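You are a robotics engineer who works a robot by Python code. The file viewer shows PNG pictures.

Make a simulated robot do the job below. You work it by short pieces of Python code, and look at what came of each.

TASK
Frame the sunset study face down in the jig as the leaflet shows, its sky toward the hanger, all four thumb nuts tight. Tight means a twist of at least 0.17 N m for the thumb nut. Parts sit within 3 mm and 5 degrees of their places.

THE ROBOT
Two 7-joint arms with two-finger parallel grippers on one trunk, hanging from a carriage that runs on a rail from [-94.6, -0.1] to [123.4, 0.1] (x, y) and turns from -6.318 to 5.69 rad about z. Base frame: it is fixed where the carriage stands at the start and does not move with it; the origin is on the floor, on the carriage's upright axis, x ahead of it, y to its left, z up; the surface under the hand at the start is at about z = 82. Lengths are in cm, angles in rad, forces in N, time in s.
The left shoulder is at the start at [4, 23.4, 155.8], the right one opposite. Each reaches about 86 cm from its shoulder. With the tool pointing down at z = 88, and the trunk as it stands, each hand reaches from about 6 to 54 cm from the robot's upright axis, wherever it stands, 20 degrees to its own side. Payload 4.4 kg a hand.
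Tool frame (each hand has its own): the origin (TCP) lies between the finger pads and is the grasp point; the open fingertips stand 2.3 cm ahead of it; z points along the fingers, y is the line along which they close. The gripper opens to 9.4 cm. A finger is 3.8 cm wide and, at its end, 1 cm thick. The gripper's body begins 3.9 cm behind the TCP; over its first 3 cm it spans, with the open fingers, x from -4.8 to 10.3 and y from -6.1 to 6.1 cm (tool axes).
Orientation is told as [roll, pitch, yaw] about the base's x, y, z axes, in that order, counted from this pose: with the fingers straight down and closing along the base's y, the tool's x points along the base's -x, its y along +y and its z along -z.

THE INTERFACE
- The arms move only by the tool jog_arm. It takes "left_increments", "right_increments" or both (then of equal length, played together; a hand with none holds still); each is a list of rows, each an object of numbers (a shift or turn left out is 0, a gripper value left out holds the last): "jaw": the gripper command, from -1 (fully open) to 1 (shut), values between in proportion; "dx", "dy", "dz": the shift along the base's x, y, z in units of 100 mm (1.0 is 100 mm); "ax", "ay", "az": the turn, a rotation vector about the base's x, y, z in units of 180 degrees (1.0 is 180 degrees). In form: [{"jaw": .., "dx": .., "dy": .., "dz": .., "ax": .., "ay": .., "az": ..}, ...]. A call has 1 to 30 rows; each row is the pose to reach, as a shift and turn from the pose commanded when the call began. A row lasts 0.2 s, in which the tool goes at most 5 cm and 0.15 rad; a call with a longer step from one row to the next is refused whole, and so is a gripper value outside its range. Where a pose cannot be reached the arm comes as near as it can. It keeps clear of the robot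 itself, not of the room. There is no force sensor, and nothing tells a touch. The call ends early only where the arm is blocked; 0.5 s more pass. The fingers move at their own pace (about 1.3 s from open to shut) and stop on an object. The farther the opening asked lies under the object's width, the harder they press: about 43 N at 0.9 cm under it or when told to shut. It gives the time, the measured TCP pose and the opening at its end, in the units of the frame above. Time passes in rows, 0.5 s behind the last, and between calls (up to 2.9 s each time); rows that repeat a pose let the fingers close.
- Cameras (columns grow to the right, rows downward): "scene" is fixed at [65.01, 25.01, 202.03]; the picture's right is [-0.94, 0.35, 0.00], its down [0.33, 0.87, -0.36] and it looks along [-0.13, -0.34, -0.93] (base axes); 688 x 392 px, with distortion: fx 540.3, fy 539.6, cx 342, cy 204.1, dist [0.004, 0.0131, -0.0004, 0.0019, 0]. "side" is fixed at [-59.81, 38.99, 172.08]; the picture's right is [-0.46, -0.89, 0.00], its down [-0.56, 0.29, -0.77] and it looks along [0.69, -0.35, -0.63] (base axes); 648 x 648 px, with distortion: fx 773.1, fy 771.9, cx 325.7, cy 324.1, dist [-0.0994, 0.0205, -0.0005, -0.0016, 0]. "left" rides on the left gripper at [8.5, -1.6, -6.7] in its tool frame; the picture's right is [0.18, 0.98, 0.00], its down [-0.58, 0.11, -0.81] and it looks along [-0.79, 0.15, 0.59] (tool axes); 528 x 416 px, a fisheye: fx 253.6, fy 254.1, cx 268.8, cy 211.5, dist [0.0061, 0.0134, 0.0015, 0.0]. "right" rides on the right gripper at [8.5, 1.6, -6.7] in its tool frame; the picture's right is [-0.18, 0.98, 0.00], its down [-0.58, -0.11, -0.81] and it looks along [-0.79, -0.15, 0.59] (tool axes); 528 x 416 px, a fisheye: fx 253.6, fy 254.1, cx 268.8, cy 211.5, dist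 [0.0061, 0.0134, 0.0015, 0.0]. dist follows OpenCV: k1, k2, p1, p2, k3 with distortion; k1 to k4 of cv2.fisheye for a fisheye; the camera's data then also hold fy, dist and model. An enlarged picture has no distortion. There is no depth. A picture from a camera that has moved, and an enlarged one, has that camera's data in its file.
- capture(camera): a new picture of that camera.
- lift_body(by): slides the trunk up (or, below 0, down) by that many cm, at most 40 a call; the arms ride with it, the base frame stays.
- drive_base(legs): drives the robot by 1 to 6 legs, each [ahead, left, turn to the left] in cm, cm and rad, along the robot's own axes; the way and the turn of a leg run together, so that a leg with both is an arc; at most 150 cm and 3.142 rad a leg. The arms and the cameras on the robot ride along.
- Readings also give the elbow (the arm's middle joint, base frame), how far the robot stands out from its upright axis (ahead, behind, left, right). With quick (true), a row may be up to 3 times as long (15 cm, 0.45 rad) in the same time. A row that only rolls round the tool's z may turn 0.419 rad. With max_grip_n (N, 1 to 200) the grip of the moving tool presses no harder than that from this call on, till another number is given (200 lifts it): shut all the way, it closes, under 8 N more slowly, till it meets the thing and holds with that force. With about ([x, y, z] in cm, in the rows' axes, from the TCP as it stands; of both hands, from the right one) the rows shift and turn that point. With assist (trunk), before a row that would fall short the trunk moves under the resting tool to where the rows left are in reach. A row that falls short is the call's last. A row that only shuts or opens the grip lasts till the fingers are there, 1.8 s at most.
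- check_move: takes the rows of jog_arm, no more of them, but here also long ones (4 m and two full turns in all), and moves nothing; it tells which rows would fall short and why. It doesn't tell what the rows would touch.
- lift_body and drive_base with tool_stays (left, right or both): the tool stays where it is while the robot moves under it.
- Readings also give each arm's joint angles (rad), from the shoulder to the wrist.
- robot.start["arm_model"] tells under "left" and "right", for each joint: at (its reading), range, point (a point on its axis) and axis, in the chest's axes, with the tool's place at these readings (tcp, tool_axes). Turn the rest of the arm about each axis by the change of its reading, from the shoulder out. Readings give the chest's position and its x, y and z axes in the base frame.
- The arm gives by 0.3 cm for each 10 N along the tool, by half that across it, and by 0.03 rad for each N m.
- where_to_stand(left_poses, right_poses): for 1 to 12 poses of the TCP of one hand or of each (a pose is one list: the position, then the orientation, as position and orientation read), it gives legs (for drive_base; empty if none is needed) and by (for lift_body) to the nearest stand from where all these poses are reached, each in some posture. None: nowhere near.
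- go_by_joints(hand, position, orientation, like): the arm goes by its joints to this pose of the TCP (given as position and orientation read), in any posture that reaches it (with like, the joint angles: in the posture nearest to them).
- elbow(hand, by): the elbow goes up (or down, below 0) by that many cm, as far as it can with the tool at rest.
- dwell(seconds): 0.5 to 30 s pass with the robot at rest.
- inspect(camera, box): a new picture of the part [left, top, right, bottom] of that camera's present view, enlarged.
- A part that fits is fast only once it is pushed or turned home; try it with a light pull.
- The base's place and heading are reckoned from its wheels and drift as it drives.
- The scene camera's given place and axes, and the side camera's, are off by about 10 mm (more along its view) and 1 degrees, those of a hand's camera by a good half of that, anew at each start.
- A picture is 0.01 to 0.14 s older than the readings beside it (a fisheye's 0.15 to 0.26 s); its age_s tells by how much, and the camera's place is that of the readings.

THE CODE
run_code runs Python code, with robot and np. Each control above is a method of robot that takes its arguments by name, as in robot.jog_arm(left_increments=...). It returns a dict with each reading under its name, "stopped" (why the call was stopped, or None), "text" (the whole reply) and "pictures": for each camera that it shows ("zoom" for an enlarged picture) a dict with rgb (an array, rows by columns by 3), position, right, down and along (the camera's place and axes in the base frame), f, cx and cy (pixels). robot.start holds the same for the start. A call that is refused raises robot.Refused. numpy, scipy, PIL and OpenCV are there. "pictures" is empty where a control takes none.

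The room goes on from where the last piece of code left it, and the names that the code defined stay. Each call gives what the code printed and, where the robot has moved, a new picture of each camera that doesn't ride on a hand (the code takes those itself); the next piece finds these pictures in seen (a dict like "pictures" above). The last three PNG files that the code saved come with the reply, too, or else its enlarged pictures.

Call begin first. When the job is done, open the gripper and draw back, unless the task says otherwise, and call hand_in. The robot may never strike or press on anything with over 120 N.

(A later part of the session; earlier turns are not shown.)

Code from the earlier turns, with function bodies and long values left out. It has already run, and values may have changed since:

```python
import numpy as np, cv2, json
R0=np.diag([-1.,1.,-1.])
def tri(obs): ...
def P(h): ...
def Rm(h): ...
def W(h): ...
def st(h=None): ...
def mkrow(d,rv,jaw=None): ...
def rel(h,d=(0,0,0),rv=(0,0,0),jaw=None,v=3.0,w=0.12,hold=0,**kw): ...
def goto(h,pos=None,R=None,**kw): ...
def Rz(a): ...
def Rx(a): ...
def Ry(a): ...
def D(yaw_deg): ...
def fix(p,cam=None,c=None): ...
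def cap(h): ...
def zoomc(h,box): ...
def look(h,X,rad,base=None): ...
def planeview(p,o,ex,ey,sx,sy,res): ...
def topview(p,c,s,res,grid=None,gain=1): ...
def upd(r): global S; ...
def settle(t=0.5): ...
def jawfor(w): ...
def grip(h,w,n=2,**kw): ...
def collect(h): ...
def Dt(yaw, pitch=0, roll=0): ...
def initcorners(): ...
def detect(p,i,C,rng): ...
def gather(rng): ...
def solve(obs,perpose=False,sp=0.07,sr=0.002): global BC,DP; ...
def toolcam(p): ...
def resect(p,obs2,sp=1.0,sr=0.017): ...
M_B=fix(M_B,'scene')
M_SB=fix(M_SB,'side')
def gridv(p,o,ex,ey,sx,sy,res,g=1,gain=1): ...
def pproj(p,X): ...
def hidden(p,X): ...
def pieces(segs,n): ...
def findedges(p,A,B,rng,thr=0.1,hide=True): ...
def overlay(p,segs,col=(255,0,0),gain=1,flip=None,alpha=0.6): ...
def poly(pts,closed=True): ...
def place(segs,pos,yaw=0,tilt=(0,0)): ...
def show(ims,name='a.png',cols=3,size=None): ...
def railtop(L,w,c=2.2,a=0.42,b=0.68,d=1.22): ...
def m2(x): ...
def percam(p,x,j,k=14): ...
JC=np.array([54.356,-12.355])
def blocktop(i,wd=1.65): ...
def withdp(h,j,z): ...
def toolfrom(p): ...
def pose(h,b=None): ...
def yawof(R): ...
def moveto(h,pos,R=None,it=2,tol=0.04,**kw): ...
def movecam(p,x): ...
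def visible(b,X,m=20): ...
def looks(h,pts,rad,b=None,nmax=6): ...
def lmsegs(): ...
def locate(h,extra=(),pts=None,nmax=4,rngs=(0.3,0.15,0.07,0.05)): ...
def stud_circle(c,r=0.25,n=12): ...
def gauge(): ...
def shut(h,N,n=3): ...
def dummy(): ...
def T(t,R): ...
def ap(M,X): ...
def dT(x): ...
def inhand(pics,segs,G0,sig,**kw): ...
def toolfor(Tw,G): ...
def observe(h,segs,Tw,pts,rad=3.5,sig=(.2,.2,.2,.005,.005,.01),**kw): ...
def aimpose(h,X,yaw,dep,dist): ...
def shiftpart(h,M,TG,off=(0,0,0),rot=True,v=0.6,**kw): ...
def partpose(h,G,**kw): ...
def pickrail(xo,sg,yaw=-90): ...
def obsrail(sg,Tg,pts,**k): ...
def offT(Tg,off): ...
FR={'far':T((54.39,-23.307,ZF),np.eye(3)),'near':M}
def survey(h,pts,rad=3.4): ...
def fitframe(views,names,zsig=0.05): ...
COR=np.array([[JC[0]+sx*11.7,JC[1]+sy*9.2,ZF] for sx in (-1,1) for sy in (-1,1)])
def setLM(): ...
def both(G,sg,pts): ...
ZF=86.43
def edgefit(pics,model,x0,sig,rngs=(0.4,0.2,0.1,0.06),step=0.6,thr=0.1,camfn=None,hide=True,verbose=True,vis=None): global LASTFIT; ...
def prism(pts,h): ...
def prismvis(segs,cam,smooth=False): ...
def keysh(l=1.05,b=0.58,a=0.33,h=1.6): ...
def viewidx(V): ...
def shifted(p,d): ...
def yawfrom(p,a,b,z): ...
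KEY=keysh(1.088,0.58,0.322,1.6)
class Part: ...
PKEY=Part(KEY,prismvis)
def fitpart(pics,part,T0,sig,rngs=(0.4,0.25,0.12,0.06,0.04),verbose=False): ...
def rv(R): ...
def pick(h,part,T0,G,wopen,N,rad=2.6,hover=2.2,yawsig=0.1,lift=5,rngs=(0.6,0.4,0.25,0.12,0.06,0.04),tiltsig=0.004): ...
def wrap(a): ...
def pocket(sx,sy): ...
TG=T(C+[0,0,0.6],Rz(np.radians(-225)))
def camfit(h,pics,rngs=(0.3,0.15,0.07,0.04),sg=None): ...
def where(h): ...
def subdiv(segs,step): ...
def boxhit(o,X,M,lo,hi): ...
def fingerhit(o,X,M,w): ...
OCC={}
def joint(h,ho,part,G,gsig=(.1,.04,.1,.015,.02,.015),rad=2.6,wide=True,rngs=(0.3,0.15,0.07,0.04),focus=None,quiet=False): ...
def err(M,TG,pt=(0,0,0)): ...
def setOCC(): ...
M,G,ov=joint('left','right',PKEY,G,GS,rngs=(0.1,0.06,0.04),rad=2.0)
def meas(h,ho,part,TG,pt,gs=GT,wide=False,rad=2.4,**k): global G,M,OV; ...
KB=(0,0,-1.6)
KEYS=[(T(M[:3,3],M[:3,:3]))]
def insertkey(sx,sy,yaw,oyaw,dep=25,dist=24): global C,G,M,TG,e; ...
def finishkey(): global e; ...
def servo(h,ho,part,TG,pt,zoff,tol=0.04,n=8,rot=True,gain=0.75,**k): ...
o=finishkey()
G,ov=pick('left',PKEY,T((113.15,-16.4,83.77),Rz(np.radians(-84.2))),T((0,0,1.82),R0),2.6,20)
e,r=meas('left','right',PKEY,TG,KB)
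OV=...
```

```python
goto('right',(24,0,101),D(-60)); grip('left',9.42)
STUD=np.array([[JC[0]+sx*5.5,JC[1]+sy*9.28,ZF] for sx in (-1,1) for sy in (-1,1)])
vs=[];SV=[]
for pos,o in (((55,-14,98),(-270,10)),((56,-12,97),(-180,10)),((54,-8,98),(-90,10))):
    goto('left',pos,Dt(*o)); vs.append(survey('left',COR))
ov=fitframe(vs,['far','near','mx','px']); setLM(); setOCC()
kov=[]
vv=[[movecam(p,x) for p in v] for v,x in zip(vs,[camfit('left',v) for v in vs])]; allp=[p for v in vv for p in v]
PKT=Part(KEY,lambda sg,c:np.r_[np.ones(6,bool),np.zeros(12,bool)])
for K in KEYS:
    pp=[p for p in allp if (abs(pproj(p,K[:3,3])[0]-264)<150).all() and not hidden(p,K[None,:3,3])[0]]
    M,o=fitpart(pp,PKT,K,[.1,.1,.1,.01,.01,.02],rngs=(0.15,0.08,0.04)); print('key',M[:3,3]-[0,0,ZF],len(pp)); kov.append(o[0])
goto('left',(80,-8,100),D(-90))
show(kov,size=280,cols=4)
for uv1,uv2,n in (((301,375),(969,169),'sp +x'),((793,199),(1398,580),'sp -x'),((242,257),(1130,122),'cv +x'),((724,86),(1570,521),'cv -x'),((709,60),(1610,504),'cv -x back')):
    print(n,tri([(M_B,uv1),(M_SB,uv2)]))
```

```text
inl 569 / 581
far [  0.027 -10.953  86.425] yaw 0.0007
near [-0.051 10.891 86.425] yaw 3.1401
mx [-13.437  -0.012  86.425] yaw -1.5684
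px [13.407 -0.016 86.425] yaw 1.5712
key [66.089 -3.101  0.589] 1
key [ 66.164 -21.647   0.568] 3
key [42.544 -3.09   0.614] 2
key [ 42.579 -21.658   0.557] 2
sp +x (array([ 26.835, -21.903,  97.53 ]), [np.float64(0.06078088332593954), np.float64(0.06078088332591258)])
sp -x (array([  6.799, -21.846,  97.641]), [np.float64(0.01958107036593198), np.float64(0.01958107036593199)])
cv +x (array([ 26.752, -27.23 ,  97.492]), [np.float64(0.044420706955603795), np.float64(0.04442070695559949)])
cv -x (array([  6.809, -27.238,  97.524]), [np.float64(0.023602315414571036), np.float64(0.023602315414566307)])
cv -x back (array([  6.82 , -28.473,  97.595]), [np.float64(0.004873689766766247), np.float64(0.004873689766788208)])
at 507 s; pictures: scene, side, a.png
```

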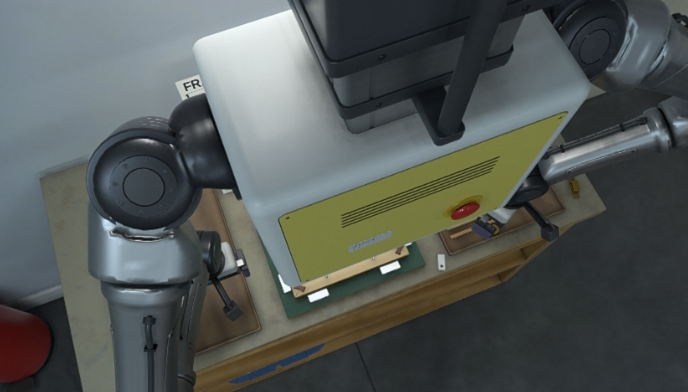

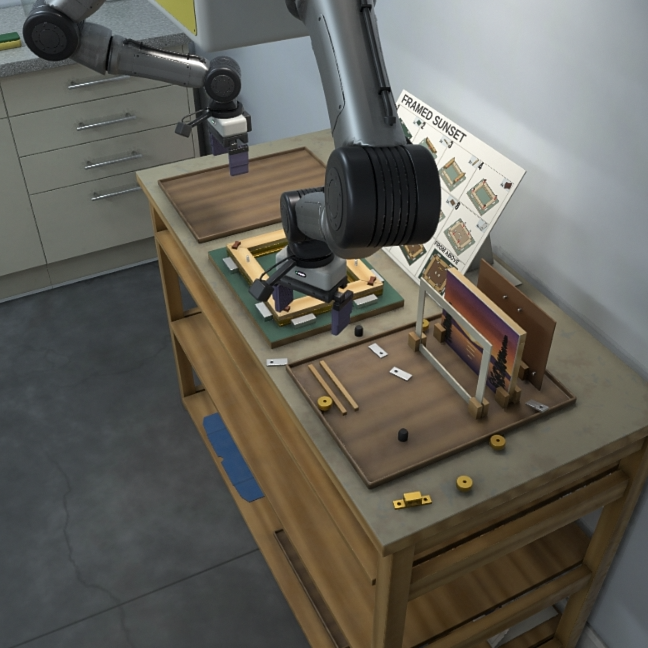

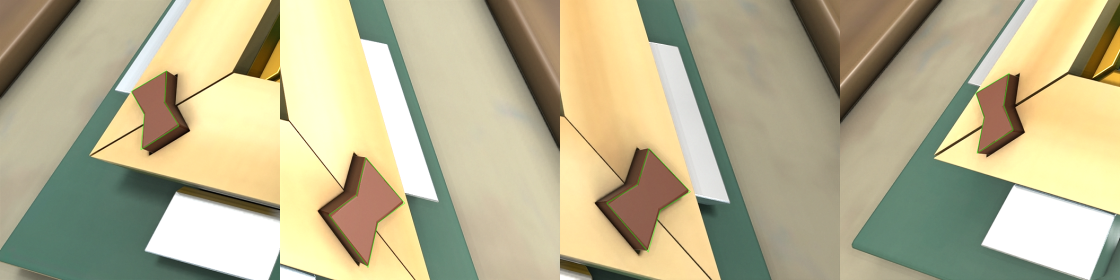

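```python
RV=[]
P_=np.array([[x_,-22,z_] for x_ in (8,25.6) for z_ in (85,96.5)]+[[16.8,-22,96.5],[16.8,-22,84]])
for pos,o in (((26,-6,101),(-110,-15)),((10,-7,101),(-70,-15)),((17,-17,107),(-90,0))):
    goto('right',pos,Dt(*o)); settle(); b=cap('right'); RV+=looks('right',P_,3.6,b); 
zb1=look('right',(16.8,-32,94),6,b); zb2=look('right',(25,-28,97),5,b)
def rect(a,b,z=0): return poly([(a,-b,z),(a,b,z),(-a,b,z),(-a,-b,z)])
RK=Rx(-np.pi/2)   # part z -> +y ; part y -> -z
vi=viewidx(RV)
def msp(x):
    M=T(x[:3],Rz(x[3])@Rx(x[4])@RK); a,b,w,t=x[5:9]
    return ap(M,np.concatenate([rect(a,b),rect(a-w,b-w),[[(-a,-b,-t),(a,-b,-t)]]]))
cf=lambda p,x,j:shifted(p,x[9+3*vi[j]:12+3*vi[j]])
xs=edgefit(RV,msp,[16.82,-21.87,90.1,0,0,10,7.5,1.3,0.3]+[0]*9,[.2,.2,.2,.01,.02,.1,.1,.2,.1]+[.06]*9,camfn=cf,rngs=(0.25,0.15,0.08,0.05))
show([overlay(cf(p,xs,j),msp(xs),gain=1.3) for j,p in enumerate(RV)][-4:]+[zb1,zb2],size=400,cols=3)
```

```text
fit n 536 inl 528 med 0.007 x [ 16.838 -21.759  90.109  -0.     -0.      9.973   7.493   1.568   0.31   -0.018  -0.042  -0.001  -0.003  -0.02 ] sd [0.035 0.063 0.058 0.    0.001 0.027 0.02  0.005 0.008 0.045 0.037 0.035 0.034 0.039]
at 513 s; pictures: scene, side, a.png
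```

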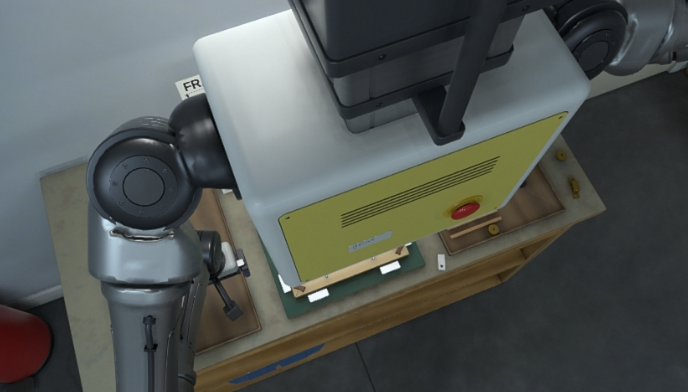

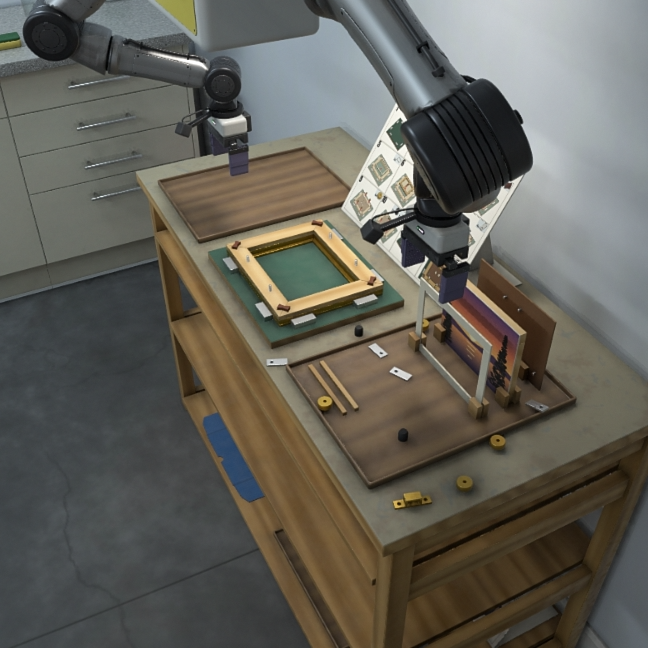

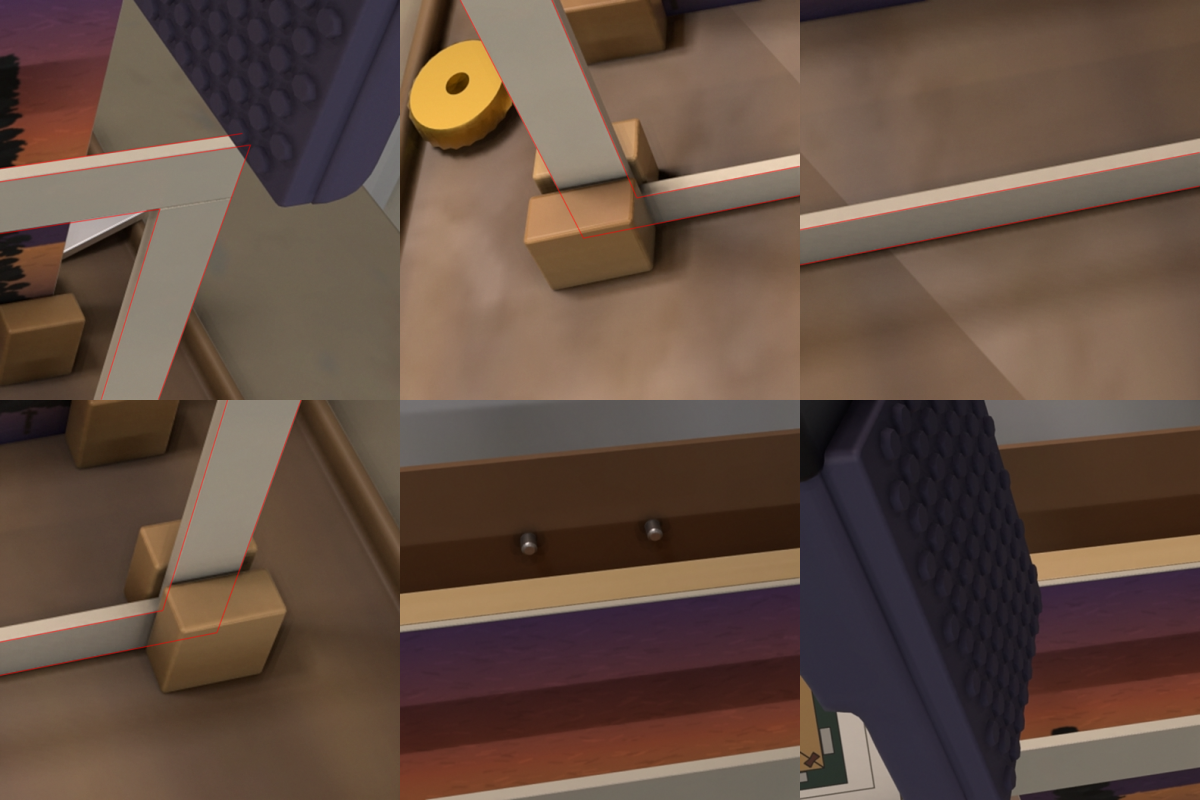

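```python
SP=np.concatenate([rect(9.973,7.493),rect(9.973-1.568,7.493-1.568)]); PSP=Part(SP,step=1.0,thr=0.08)
TSP=T((16.838,-21.76,90.11),RK)
goto('right',(26,-3,102),D(-90)); goto('right',(26,-3,102),D(0)); st('right'); goto('right',(26,-3,102),D(90)); st('right')
def chk(h,pos,R):
    row=mkrow(np.array(pos)-P(h),rv(R@Rm(h).T)); return robot.check_move(**{h+'_increments':[row]})['text']
print(chk('right',(26,-14,96),Dt(90,90)))
goto('right',(26,-9,99),Dt(90,45)); st('right'); grip('right',3.4,max_grip_n=25)
goto('right',(26.03,-14,95),Dt(90,90)); st('right'); print(chk('right',(26.03,-19.9,91.5),Dt(90,90)))
show([cap('right')['rgb']])
```

```text
right [ 25.88  -3.08 101.98] [-0.003  0.003  0.007] w 9.39 elb [-3.05, 0.03, 133.31] q [-0.246, 1.094, -1.316, 2.304, -0.024, -1.197, -0.112]
 base [52.33, 0.01, -1.572] out [27.1, 28.2, 45.6, 62.3] chest [52.37, 0.04, 152.55] t 518.1
right [ 25.94  -2.89 101.78] [ 0.002 -0.003  1.563] w 9.39 elb [-3.05, -5.29, 132.78] q [0.082, 1.101, -1.705, 2.304, -0.038, -1.204, -1.489]
 base [52.33, 0.01, -1.572] out [27.1, 28.2, 45.6, 62.2] chest [52.37, 0.04, 152.57] t 521.2
every row is in reach
right [26.11 -8.87 99.31] [0.005 0.788 1.574] w 9.39 elb [-0.47, -2.14, 129.34] q [-0.066, 0.977, -1.682, 2.03, -0.986, -1.325, -1.107]
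 base [52.33, 0.01, -1.572] out [27.1, 28.2, 45.6, 59.9] chest [52.35, 0.07, 152.69] t 523.1
right [ 26.03 -14.13  94.99] [-0.234  1.568  1.344] w 3.4 elb [7.51, -1.73, 121.66] q [-0.065, 0.691, -1.639, 1.389, -1.602, -1.682, -0.702]
 base [52.33, 0.01, -1.572] out [27.1, 28.2, 45.6, 52.2] chest [52.34, 0.08, 152.64] t 527.8
every row is in reach
at 528 s; pictures: scene, side, a.png
```

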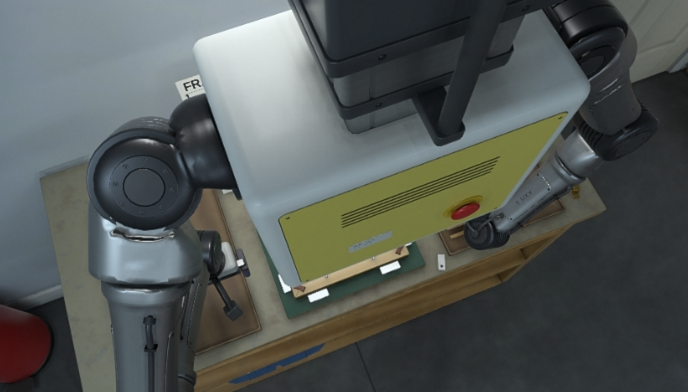

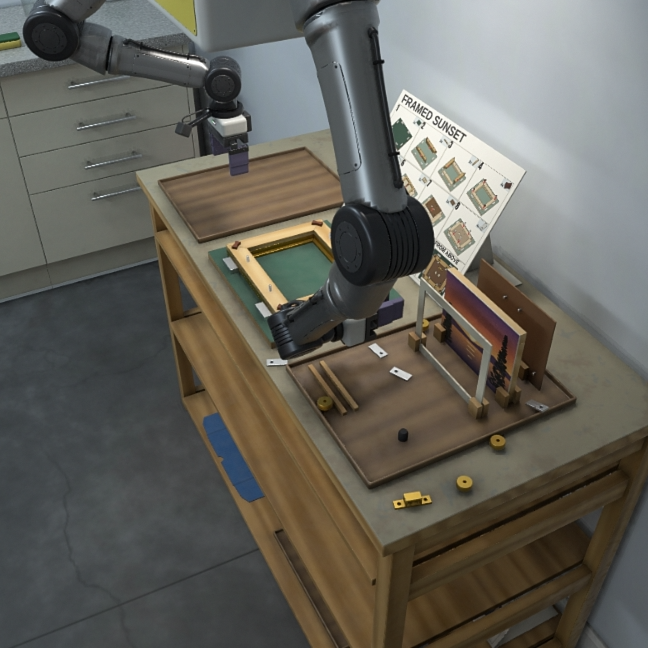

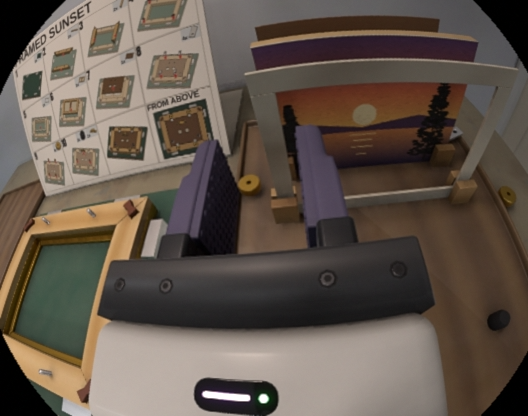

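```python
moveto('right',(26.03,-17.8,91.8),Dt(90,90),it=1,v=1.5); settle()
def spfit(T0,sig,h='right',part=PSP,boxes=([150,0,400,250],[300,20,525,245])):
    pics=[zoomc(h,b) for b in boxes]; T1,ov=fitpart(pics,part,T0,sig,rngs=(0.35,0.2,0.1,0.06)); print(T1[:3,3],rv(T1[:3,:3]@T0[:3,:3].T),LASTFIT['inl'],'/',LASTFIT['n']); return T1,ov,pics
T1,ov,pics=spfit(TSP,[.15,.15,.15,.005,.005,.005])
tc,Rc=toolfrom(pics[0]); tgt=ap(T1,(9.973-0.784,-1.7,-0.31-0.2+2.3)); print(tgt-tc)
rel('right',tgt-tc,rv(T1[:3,:3]@RK.T@Dt(90,90)@Rc.T),v=0.6,hold=2)
T1,ov,pics=spfit(TSP,[.15,.15,.15,.005,.005,.005]); G=np.linalg.inv(T(*toolfrom(pics[0])))@T1; print(G)
show(ov,size=350)
```

```text
[ 16.955 -21.559  90.052] [-0.002  0.     0.002] 106 / 148
[ 0.038 -2.006  0.015]
[ 16.788 -21.859  90.087] [-0.012 -0.002  0.008] 76 / 112
[[ 0.004 -1.    -0.009 -1.622]
 [-1.    -0.004  0.011  9.257]
 [-0.011  0.009 -1.     2.053]
 [ 0.     0.     0.     1.   ]]
at 531 s; pictures: scene, side, a.png
```

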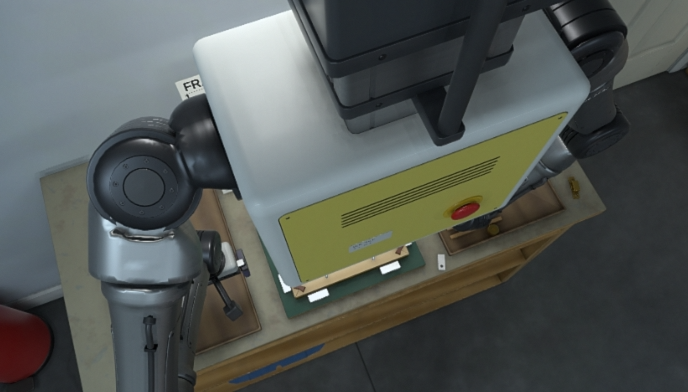

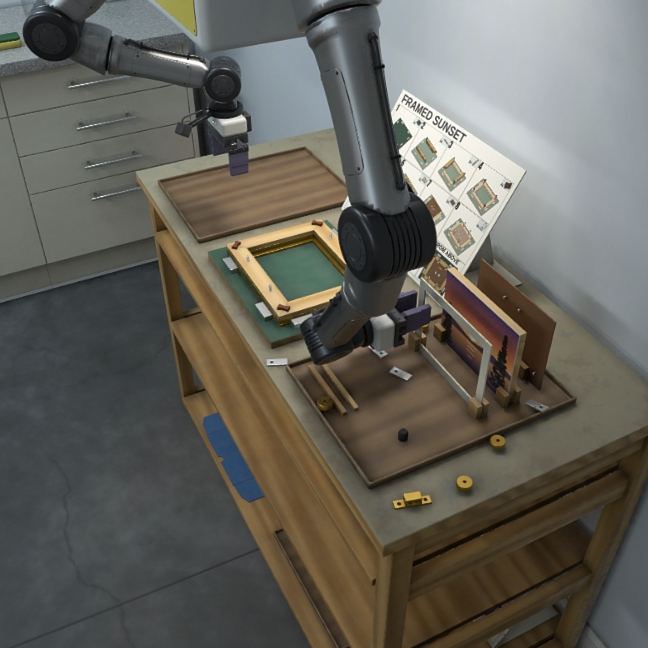

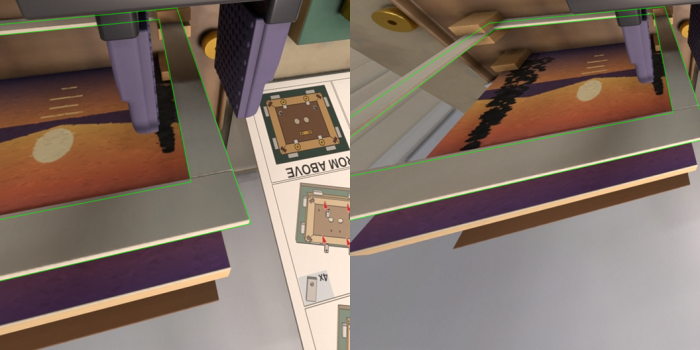

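```python
def rpts(a,b): return [(a,-b),(a,b),(-a,b),(-a,-b)]
def ringvis(sg,c):
    v1=prismvis(sg[:12],c); v2=prismvis(sg[12:24],c); v1[8:]=False; v2[8:]=False; return np.r_[v1,v2]
PSP=Part(np.concatenate([prism(rpts(9.973,7.493),0.31),prism(rpts(8.405,5.925)[::-1],0.31)]),ringvis,step=1.0,thr=0.08)
rel('right',(-0.07,-0.2,0),hold=2)
T1,ov,pics=spfit(TSP,[.15,.15,.15,.005,.005,.005],part=PSP); G=np.linalg.inv(T(*toolfrom(pics[0])))@T1; print(ap(G,(9.19,-1.7,0)))
print(shut('right',20)); rel('right',(0,0,4.5),v=0.6,hold=2); print(W('right'))
pics=[toolcam(zoomc('right',b)) for b in ([150,0,400,250],[300,20,525,245])]
G,ov=fitpart(pics,PSP,G,[.15,.15,.15,.02,.02,.01],rngs=(0.35,0.2,0.1,0.06)); print(G,ap(G,(9.19,-1.7,0)),LASTFIT)
show(ov,size=400)
```

```text
[ 16.887 -21.585  89.954] [-0.003 -0.001  0.   ] 135 / 162
[ 0.053 -0.004  1.576]
1.5
1.5
[[ 0.002 -1.    -0.    -1.651]
 [-1.    -0.002  0.005  9.208]
 [-0.005  0.    -1.     1.622]
 [ 0.     0.     0.     1.   ]] [0.063 0.021 1.576] {'n': 115, 'inl': 109, 'sd': array([0.012, 0.007, 0.015, 0.001, 0.002, 0.001])}
at 536 s; pictures: scene, side, a.png
```

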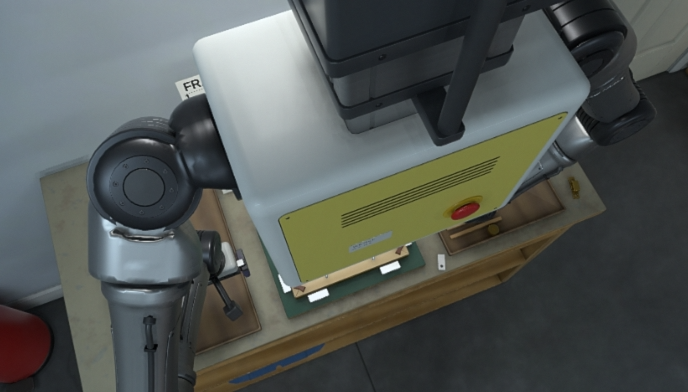

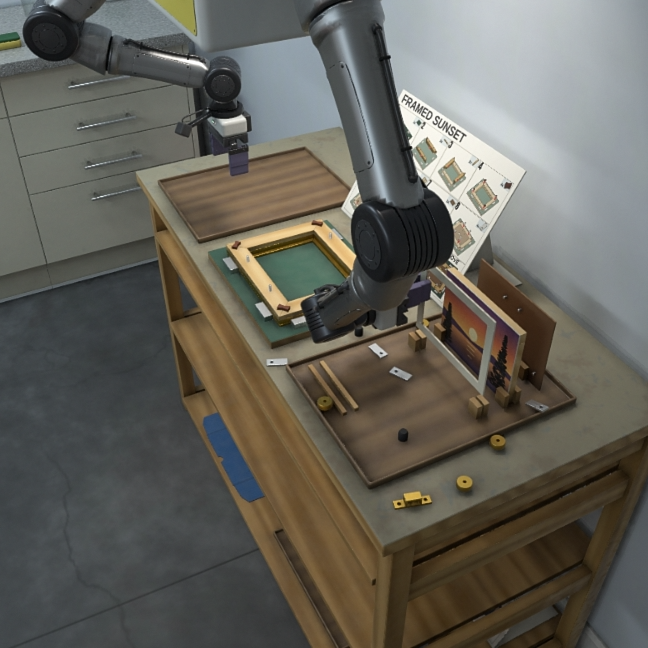

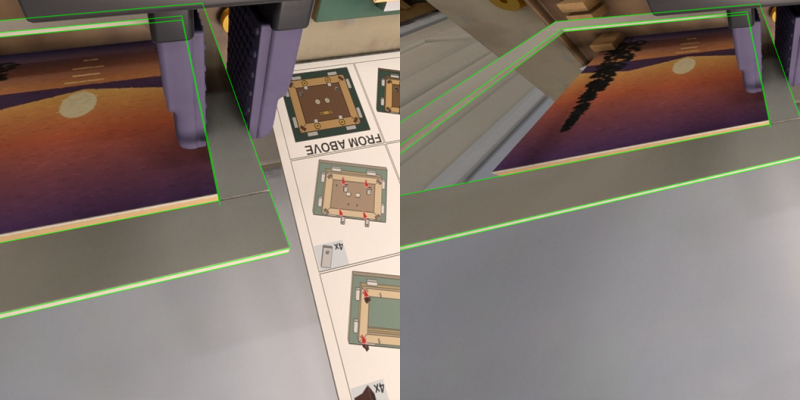

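```python
GSP=G.copy()
goto('left',(90,-8,100),D(-90))
goto('right',(26,-9,101),v=2); goto('right',(28,-8,101),Dt(90,0),v=2,w=0.08); print(W('right'))
def opening():
    return np.array([(FR['mx'][0,3]+FR['px'][0,3])/2,(FR['far'][1,3]+FR['near'][1,3])/2])
OC=opening(); print(OC)
ZLIP=ZF-1.97
TS=T(np.r_[OC,ZLIP+0.31],np.eye(3))
def tilted(TS,a,ang,thick,off=(0,0,0)):
    """hinge about the lower -x edge"""
    h=np.array([-a,0,-thick]); R=Ry(-ang); return T(ap(TS,h)+np.array(off)-R@h,R)
TG=tilted(TS,9.973,np.radians(7),0.31)
t,R=toolfor(offT(TG,(0.4,0,3.0)),G); print(t)
goto('right',(t[0]-10,t[1],98),D(90)); goto('right',t+[0,0,3],R,v=2); moveto('right',t,R,it=1,v=1); settle(); st('right')
def jointbig(h,part,G,boxes,gsig,occl,rngs=(0.3,0.15,0.08,0.05)):
    b=cap(h); pics=[zoomc(h,bx) for bx in boxes]
    Ls=subdiv(lmsegs(),1.0)[0]; Ps,pi=subdiv(part.segs,part.step)
    tool=lambda x:T(*toolfrom(movecam(b,x[:6]))); TW=lambda x:tool(x)@G@dT(x[6:12])
    mod=lambda x:np.concatenate([Ls,ap(TW(x),Ps)]); cf=lambda p,x,j:movecam(p,x[:6])
    def vis(p,x):
        o=p['position'];M=TW(x);Pw=ap(M,Ps); vl=np.ones(len(Ls),bool); vp=part.vis(ap(M,part.segs),o)[pi]
        for k in (0,1):
            for lo,hi in occl: vl&=~boxhit(o,Ls[:,k],M,lo,hi)
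            for (Mo,l_,h_) in OCC.values(): vl&=~boxhit(o,Ls[:,k],Mo,l_,h_); vp&=~boxhit(o,Pw[:,k],Mo,l_,h_)
        return np.r_[vl,vp]
    x=edgefit(pics,mod,np.zeros(12),[0.0015]*3+[0.07]*3+list(gsig),camfn=cf,vis=vis,step=99,thr=0.08,rngs=rngs,verbose=False)
    return TW(x),G@dT(x[6:12]),[overlay(cf(p,x,0),mod(x)[vis(cf(p,x,0),x)],col=(0,255,0),gain=1.2,alpha=0.5) for p in pics]
SPO=[((-10.05,-7.55,-.35),(10.05,-5.85,.04)),((-10.05,5.85,-.35),(10.05,7.55,.04)),((-10.05,-7.5,-.35),(-8.35,7.5,.04)),((8.35,-7.5,-.35),(10.05,7.5,.04))]
BX3=([60,0,280,220],[230,0,420,190],[340,40,525,225],[300,150,450,280])
def msp(gs=(.03,.03,.03,.004,.006,.003)):
    global M,G,OV
    M,G,OV=jointbig('right',PSP,G,BX3,gs,SPO)
    ef,r=err(M,TG,(-9.973,0,-.31)); eh,_=err(M,TG,(9.973,0,-.31)); print(' far',ef,'held',eh,'r',r,'G',G[:3,3],LASTFIT['inl'],'/',LASTFIT['n']); return ef,eh,r
msp(); show(OV,size=350,cols=4)
```

```text
1.5
[ 54.341 -12.386]
[ 63.587 -14.023  91.671]
right [ 63.3  -14.    91.78] [-0.115  0.001  1.573] w 1.5 elb [29.99, -12.02, 115.95] q [0.218, 0.059, -1.566, 1.466, 0.225, -1.297, -1.613]
 base [52.33, 0.01, -1.572] out [27.1, 27.4, 52.6, 30.0] chest [52.45, 0.02, 152.66] t 548.8
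 far [ 0.164 -0.058  3.094] held [ 0.164 -0.063  3.093] r [ 0.001  0.    -0.   ] G [-1.633  9.214  1.611] 192 / 209
at 549 s; pictures: scene, side, a.png
```

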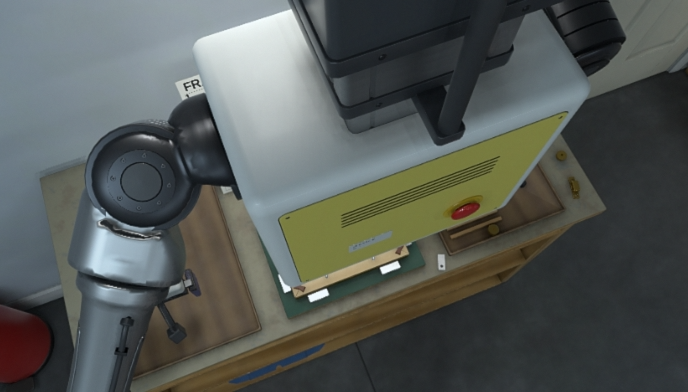

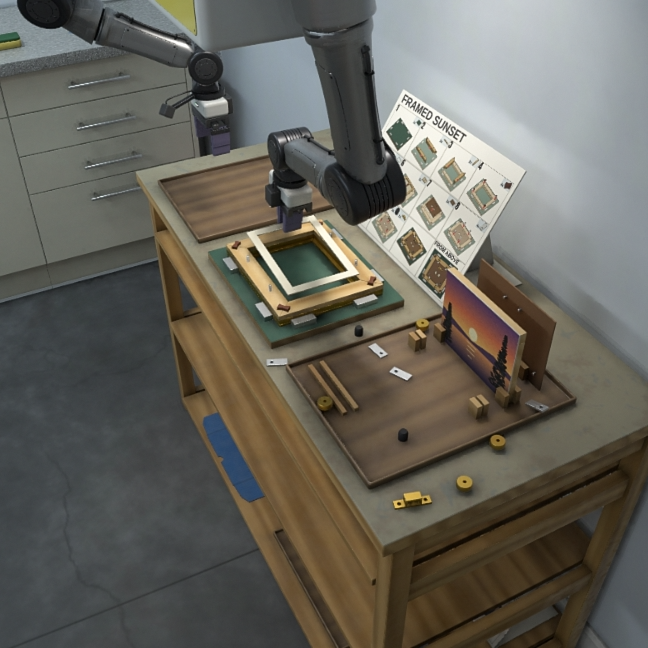

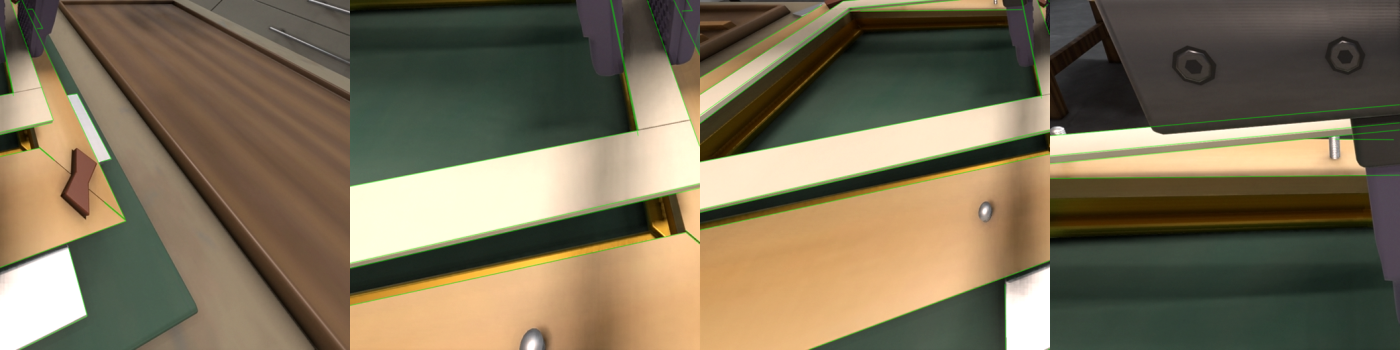

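```python
BX3=([110,0,300,190],[230,0,420,190],[340,40,525,225])
ef,eh,r=msp()
for zt,xo in ((2.15,0.4),(1.5,0.4),(0.8,0.25),(0.25,0.05)):
    rel('right',(xo-ef[0],-(ef[1]+eh[1])/2,zt-ef[2]),v=0.25,hold=2); ef,eh,r=msp((.03,.03,.03,.004,.015,.004))
    if zt==2.15:
        for k in range(3):
            if abs(ef[1])<0.06: break
            rel('right',(0,-ef[1]*0.8,0),hold=2); ef,eh,r=msp()
    if ef[2]-zt>0.3: print('not following'); break
show(OV,size=350,cols=4)
```

```text
far [ 0.162 -0.056  3.09 ] held [ 0.159 -0.072  3.121] r [ 0.002 -0.002 -0.001] G [-1.63   9.22   1.601] 175 / 189
 far [0.496 0.044 2.155] held [0.49  0.026 2.203] r [ 0.001 -0.002 -0.001] G [-1.627  9.226  1.6  ] 166 / 178
 far [ 0.346 -0.064  1.49 ] held [ 0.34  -0.06   1.544] r [-0.002 -0.003  0.   ] G [-1.625  9.227  1.604] 171 / 179
 far [0.228 0.059 0.656] held [0.225 0.073 0.682] r [-0.    -0.001  0.001] G [-1.626  9.222  1.607] 157 / 170
 far [ 0.094 -0.074  0.434] held [ 0.092 -0.076  0.448] r [-0.    -0.001 -0.   ] G [-1.629  9.222  1.61 ] 155 / 170
at 553 s; pictures: scene, side, a.png
```

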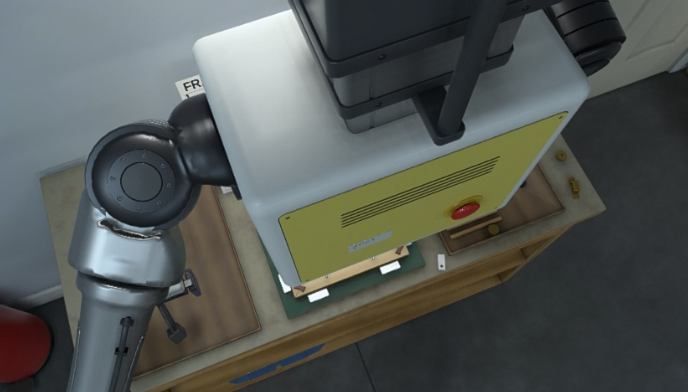

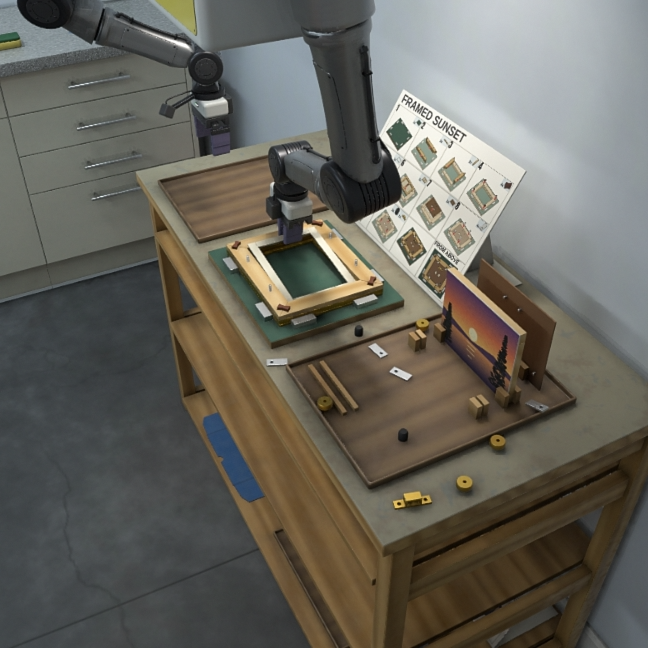

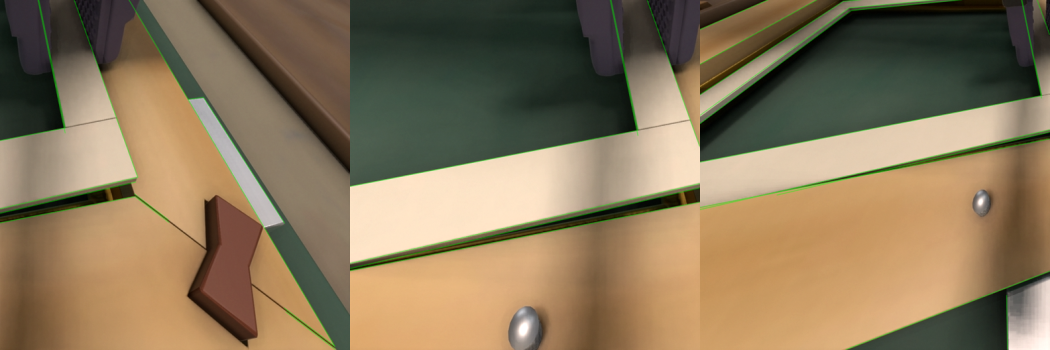

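```python
rel('right',(-0.13,0.05,-0.38),v=0.2,hold=2); ef,eh,r=msp((.03,.03,.03,.004,.015,.004))
if abs(ef[0])<0.13 and abs(eh[1])<0.11:
    grip('right',2.3,n=3); settle(); rel('right',(0,0,4),v=1,hold=1); grip('right',9.42)
    goto('right',(54,-17,97),Dt(90,15)); settle()
    M,G_,OV=jointbig('right',PSP,np.linalg.inv(T(*toolfrom(cap('right'))))@TS,([30,0,270,240],[260,0,500,240]),(.15,.15,.15,.01,.01,.01),[]); print(M[:3,3]-TS[:3,3],rv(M[:3,:3]),LASTFIT)
show(OV,size=450)
```

```text
far [-0.043 -0.024  0.009] held [-0.038 -0.027 -0.037] r [-0.002  0.002 -0.   ] G [-1.633  9.223  1.608] 141 / 155
[-0.037  0.049 -0.014] [-0.008 -0.01  -0.003] {'n': 301, 'inl': 198, 'sd': array([0.001, 0.001, 0.   , 0.022, 0.012, 0.009, 0.012, 0.008, 0.015, 0.001, 0.003, 0.001])}
at 561 s; pictures: scene, side, a.png
```

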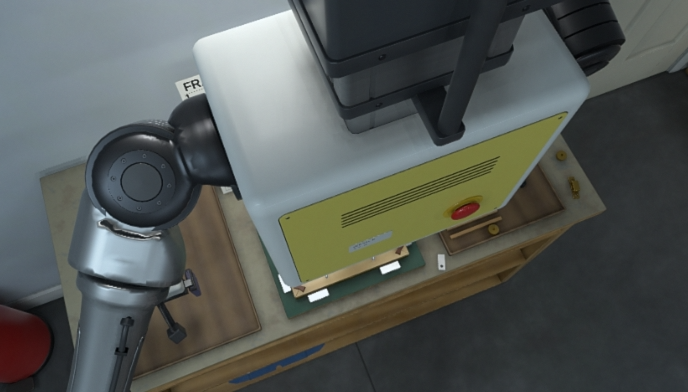

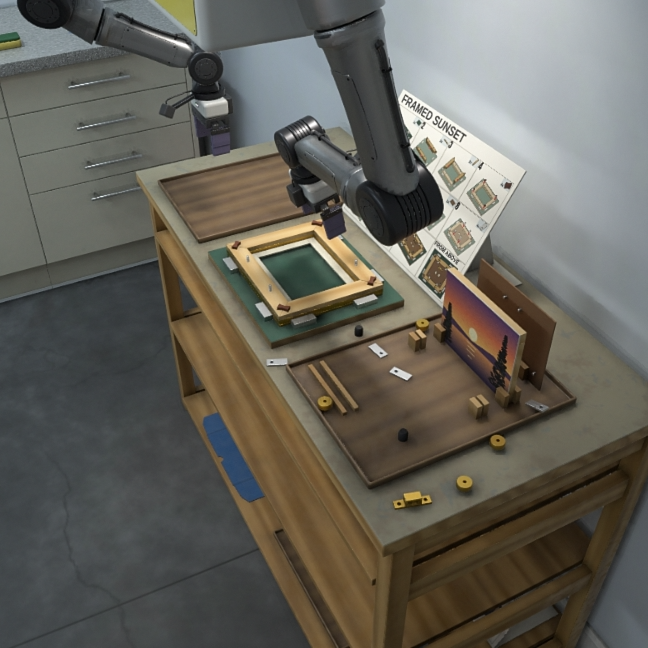

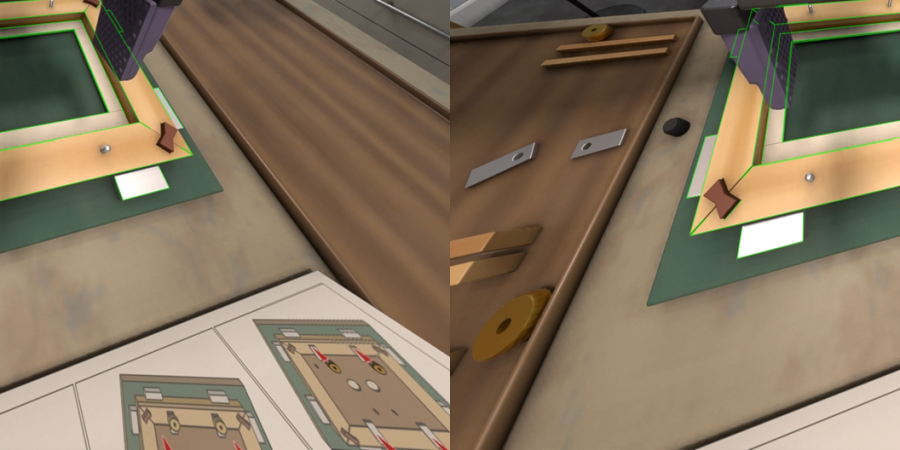

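```python
v0=[zoomc('right',b) for b in ([100,60,270,230],[260,60,430,230])]; v0=[movecam(p,camfit('right',v0)) for p in v0]
goto('right',(36,-8,104),D(45)); goto('right',(20,-14,107),D(0)); goto('right',(16.8,-27.8,104),D(0)); st('right')
vv=list(v0)
for pos,o in (((56,-12,97),(-180,15)),((54,-10,97),(-90,15))):
    goto('left',pos,Dt(*o)); settle(); v=[zoomc('left',b) for b in ([80,0,290,210],[260,0,470,210],[170,100,370,280])]; x=camfit('left',v); vv+=[movecam(p,x) for p in v]
M,ov=fitpart(vv,Part(rect(8.405,5.925),step=1.0),TS,[.15,.15,.15,.01,.01,.01],rngs=(0.15,0.08,0.05)); print(M[:3,3]-TS[:3,3],rv(M[:3,:3]),LASTFIT); TSPF=M
goto('left',(78,-6,103),D(-180))
settle(); b=cap('right'); z=zoomc('right',[130,0,420,270])
show([ov[4],topview(z,(19,-30,97.55),(8,5),40,1,1.3)])
```

```text
right [ 16.77 -27.58 104.46] [0.003 0.    0.005] w 9.37 elb [-4.23, -7.73, 135.41] q [0.098, 1.154, -0.911, 2.054, 0.766, -1.166, -0.691]
 base [52.33, 0.01, -1.572] out [33.7, 27.4, 52.6, 64.7] chest [52.45, 0.04, 152.61] t 566.8
[-0.02   0.015 -0.088] [0.003 0.002 0.001] {'n': 215, 'inl': 139, 'sd': array([0.005, 0.004, 0.005, 0.001, 0.001, 0.001])}
at 578 s; pictures: scene, side, a.png
```

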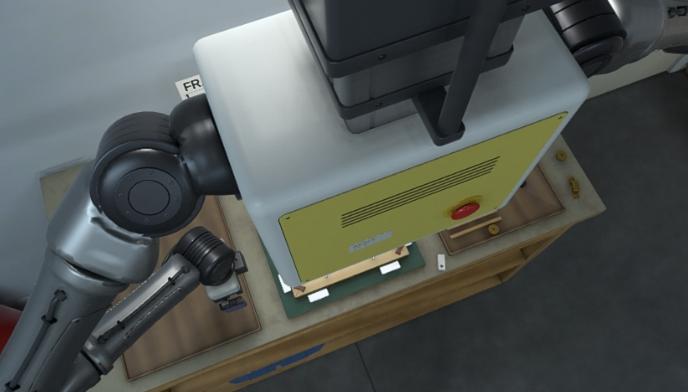

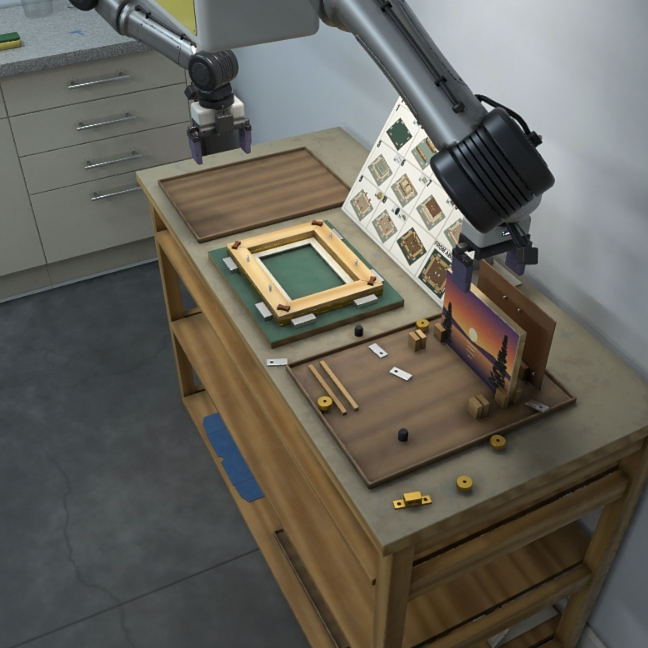

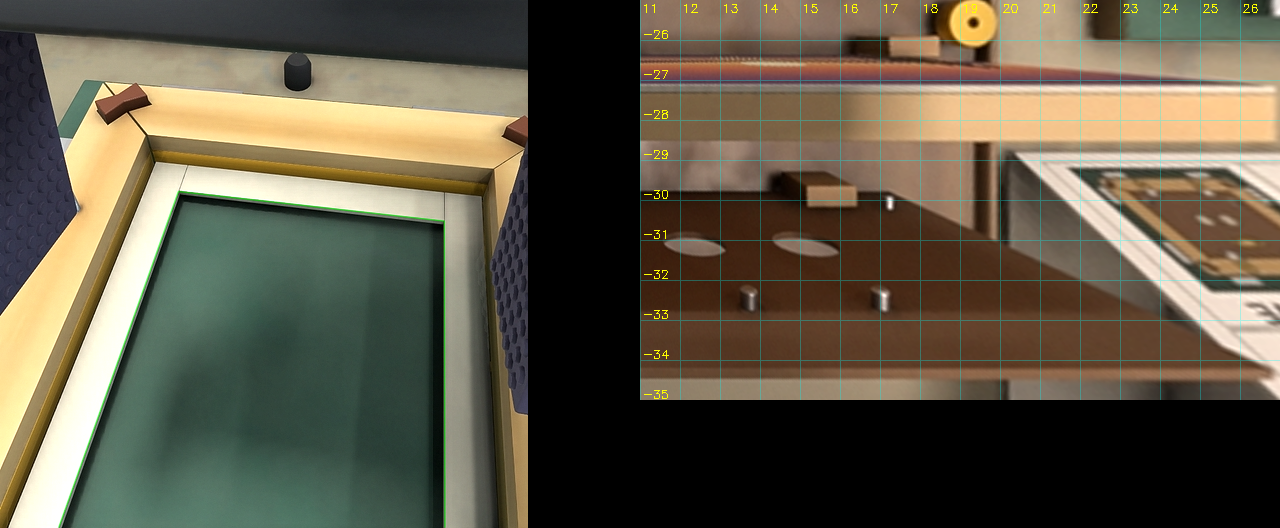

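```python
grip('right',3.4,max_grip_n=40)
moveto('right',(16.8,-27.83,100.6),D(0),it=1,v=1); settle()
z=zoomc('right',[130,0,420,270])
top=lambda x:place(rect(9.98,x[3]),x[:3],x[4])
x=edgefit([z],top,[16.8,-27.83,97.55,0.69,0],[.2,.2,.05,.03,.01],rngs=(0.3,0.15,0.08))
tc,Rc=toolfrom(z); rel('right',np.array([16.8,x[1],97.9])-tc,v=0.8,hold=2)
print(shut('right',40)); t1,R1=pose('right'); print(t1)
# canvas frame: origin centre of the back face, z out of the back, y toward the sky
TC0=T((16.8,-28.52,90.08),np.array([[1,0,0],[0,0,1],[0,-1,0]]).T*1.0); print(np.linalg.det(TC0[:3,:3]),TC0[:3,:3])
GC=np.linalg.inv(T(t1,R1))@TC0
rel('right',(0,0,5),v=0.6,hold=1); print(W('right'))
goto('right',(18,-14,106),v=2); goto('right',(28,-10,107),D(90),v=2,w=0.08); st()
dummy()
```

```text
fit n 57 inl 41 med 0.007 x [ 16.799 -27.934  97.557   0.719  -0.001] sd [0.2   0.011 0.05  0.005 0.001]
1.06
[ 16.929 -27.948  97.889]
1.0 [[ 1.  0.  0.]
 [ 0.  0. -1.]
 [ 0.  1.  0.]]
1.06
left [ 78.12  -5.76 103.19] [ 0.001 -0.004  3.139] w 9.38 elb [104.15, 9.56, 131.86] q [-0.672, 0.916, -0.689, 2.339, 0.087, -1.264, -0.52]
right [ 28.18  -9.83 107.09] [ 0.003 -0.002  1.569] w 1.06 elb [-3.04, -4.89, 132.53] q [0.016, 1.089, -1.36, 2.447, 0.208, -1.375, -1.709]
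 base [52.33, 0.01, -1.572] out [27.1, 16.6, 59.9, 62.1] chest [52.45, 0.03, 152.61] t 593.2
at 593 s; pictures: scene, side, z.png
```

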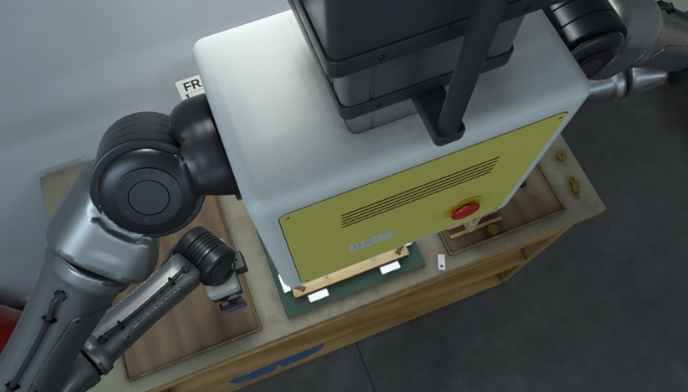

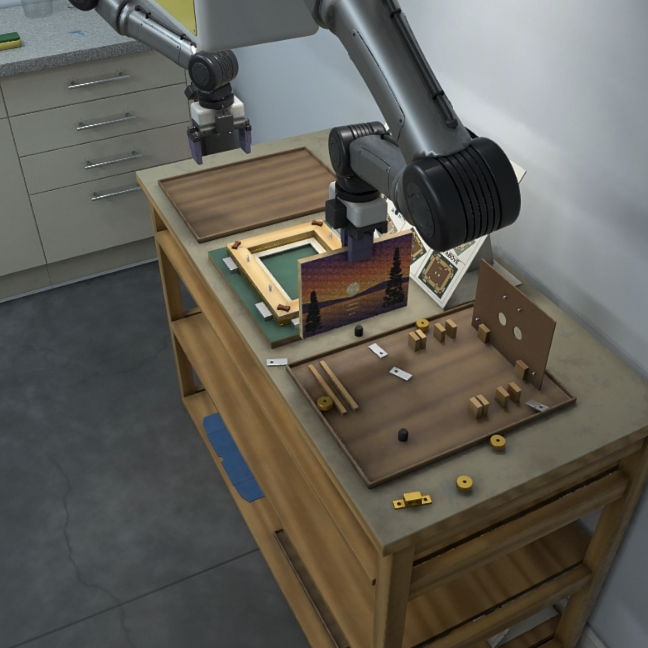

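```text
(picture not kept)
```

```python
TH=T((52,-10,100),Rz(np.pi/2)); t,R=toolfor(TH,GC); print(t,R); print(chk('right',t,R))
goto('right',(36,-10,105),Ry(-np.pi/4)@D(90),v=1.5,w=0.07); st('right')
goto('right',t,R,v=1.5,w=0.07); st('right')
goto('left',(62,-10,112),Dt(-180,0)); st('left'); settle()
b=cap('left'); z=look('left',(52,-10,100),11,b)
show([b,topview(z,(52,-10,100),(9,11),24,1,1.2)])
```

```text
[44.191 -9.871 99.428] [[-0.004  0.002  1.   ]
 [-1.    -0.003 -0.004]
 [ 0.003 -1.     0.002]]
every row is in reach
right [ 35.8  -10.02 104.89] [-0.782  0.004  1.566] w 1.06 elb [-3.23, -5.65, 133.28] q [0.063, 1.11, -1.45, 2.218, 0.457, -0.354, -1.92]
 base [52.33, 0.01, -1.572] out [27.1, 16.6, 59.9, 62.6] chest [52.45, 0.02, 152.61] t 595.9
right [44.22 -9.84 99.33] [-1.578  0.005  1.568] w 1.06 elb [7.37, -15.86, 123.96] q [0.433, 0.684, -2.066, 1.585, 0.536, 0.815, -1.862]
 base [52.33, 0.01, -1.572] out [27.1, 16.6, 59.9, 53.2] chest [52.45, 0.02, 152.62] t 599.0
left [ 61.94  -9.99 111.93] [ 0.    -0.003  3.139] w 9.38 elb [88.0, 7.56, 119.09] q [-0.386, 0.394, -0.949, 2.487, -0.105, -1.948, -0.613]
 base [52.33, 0.01, -1.572] out [27.1, 15.1, 43.6, 53.2] chest [52.46, 0.03, 152.62] t 600.8
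at 601 s; pictures: scene, side, a.png
```

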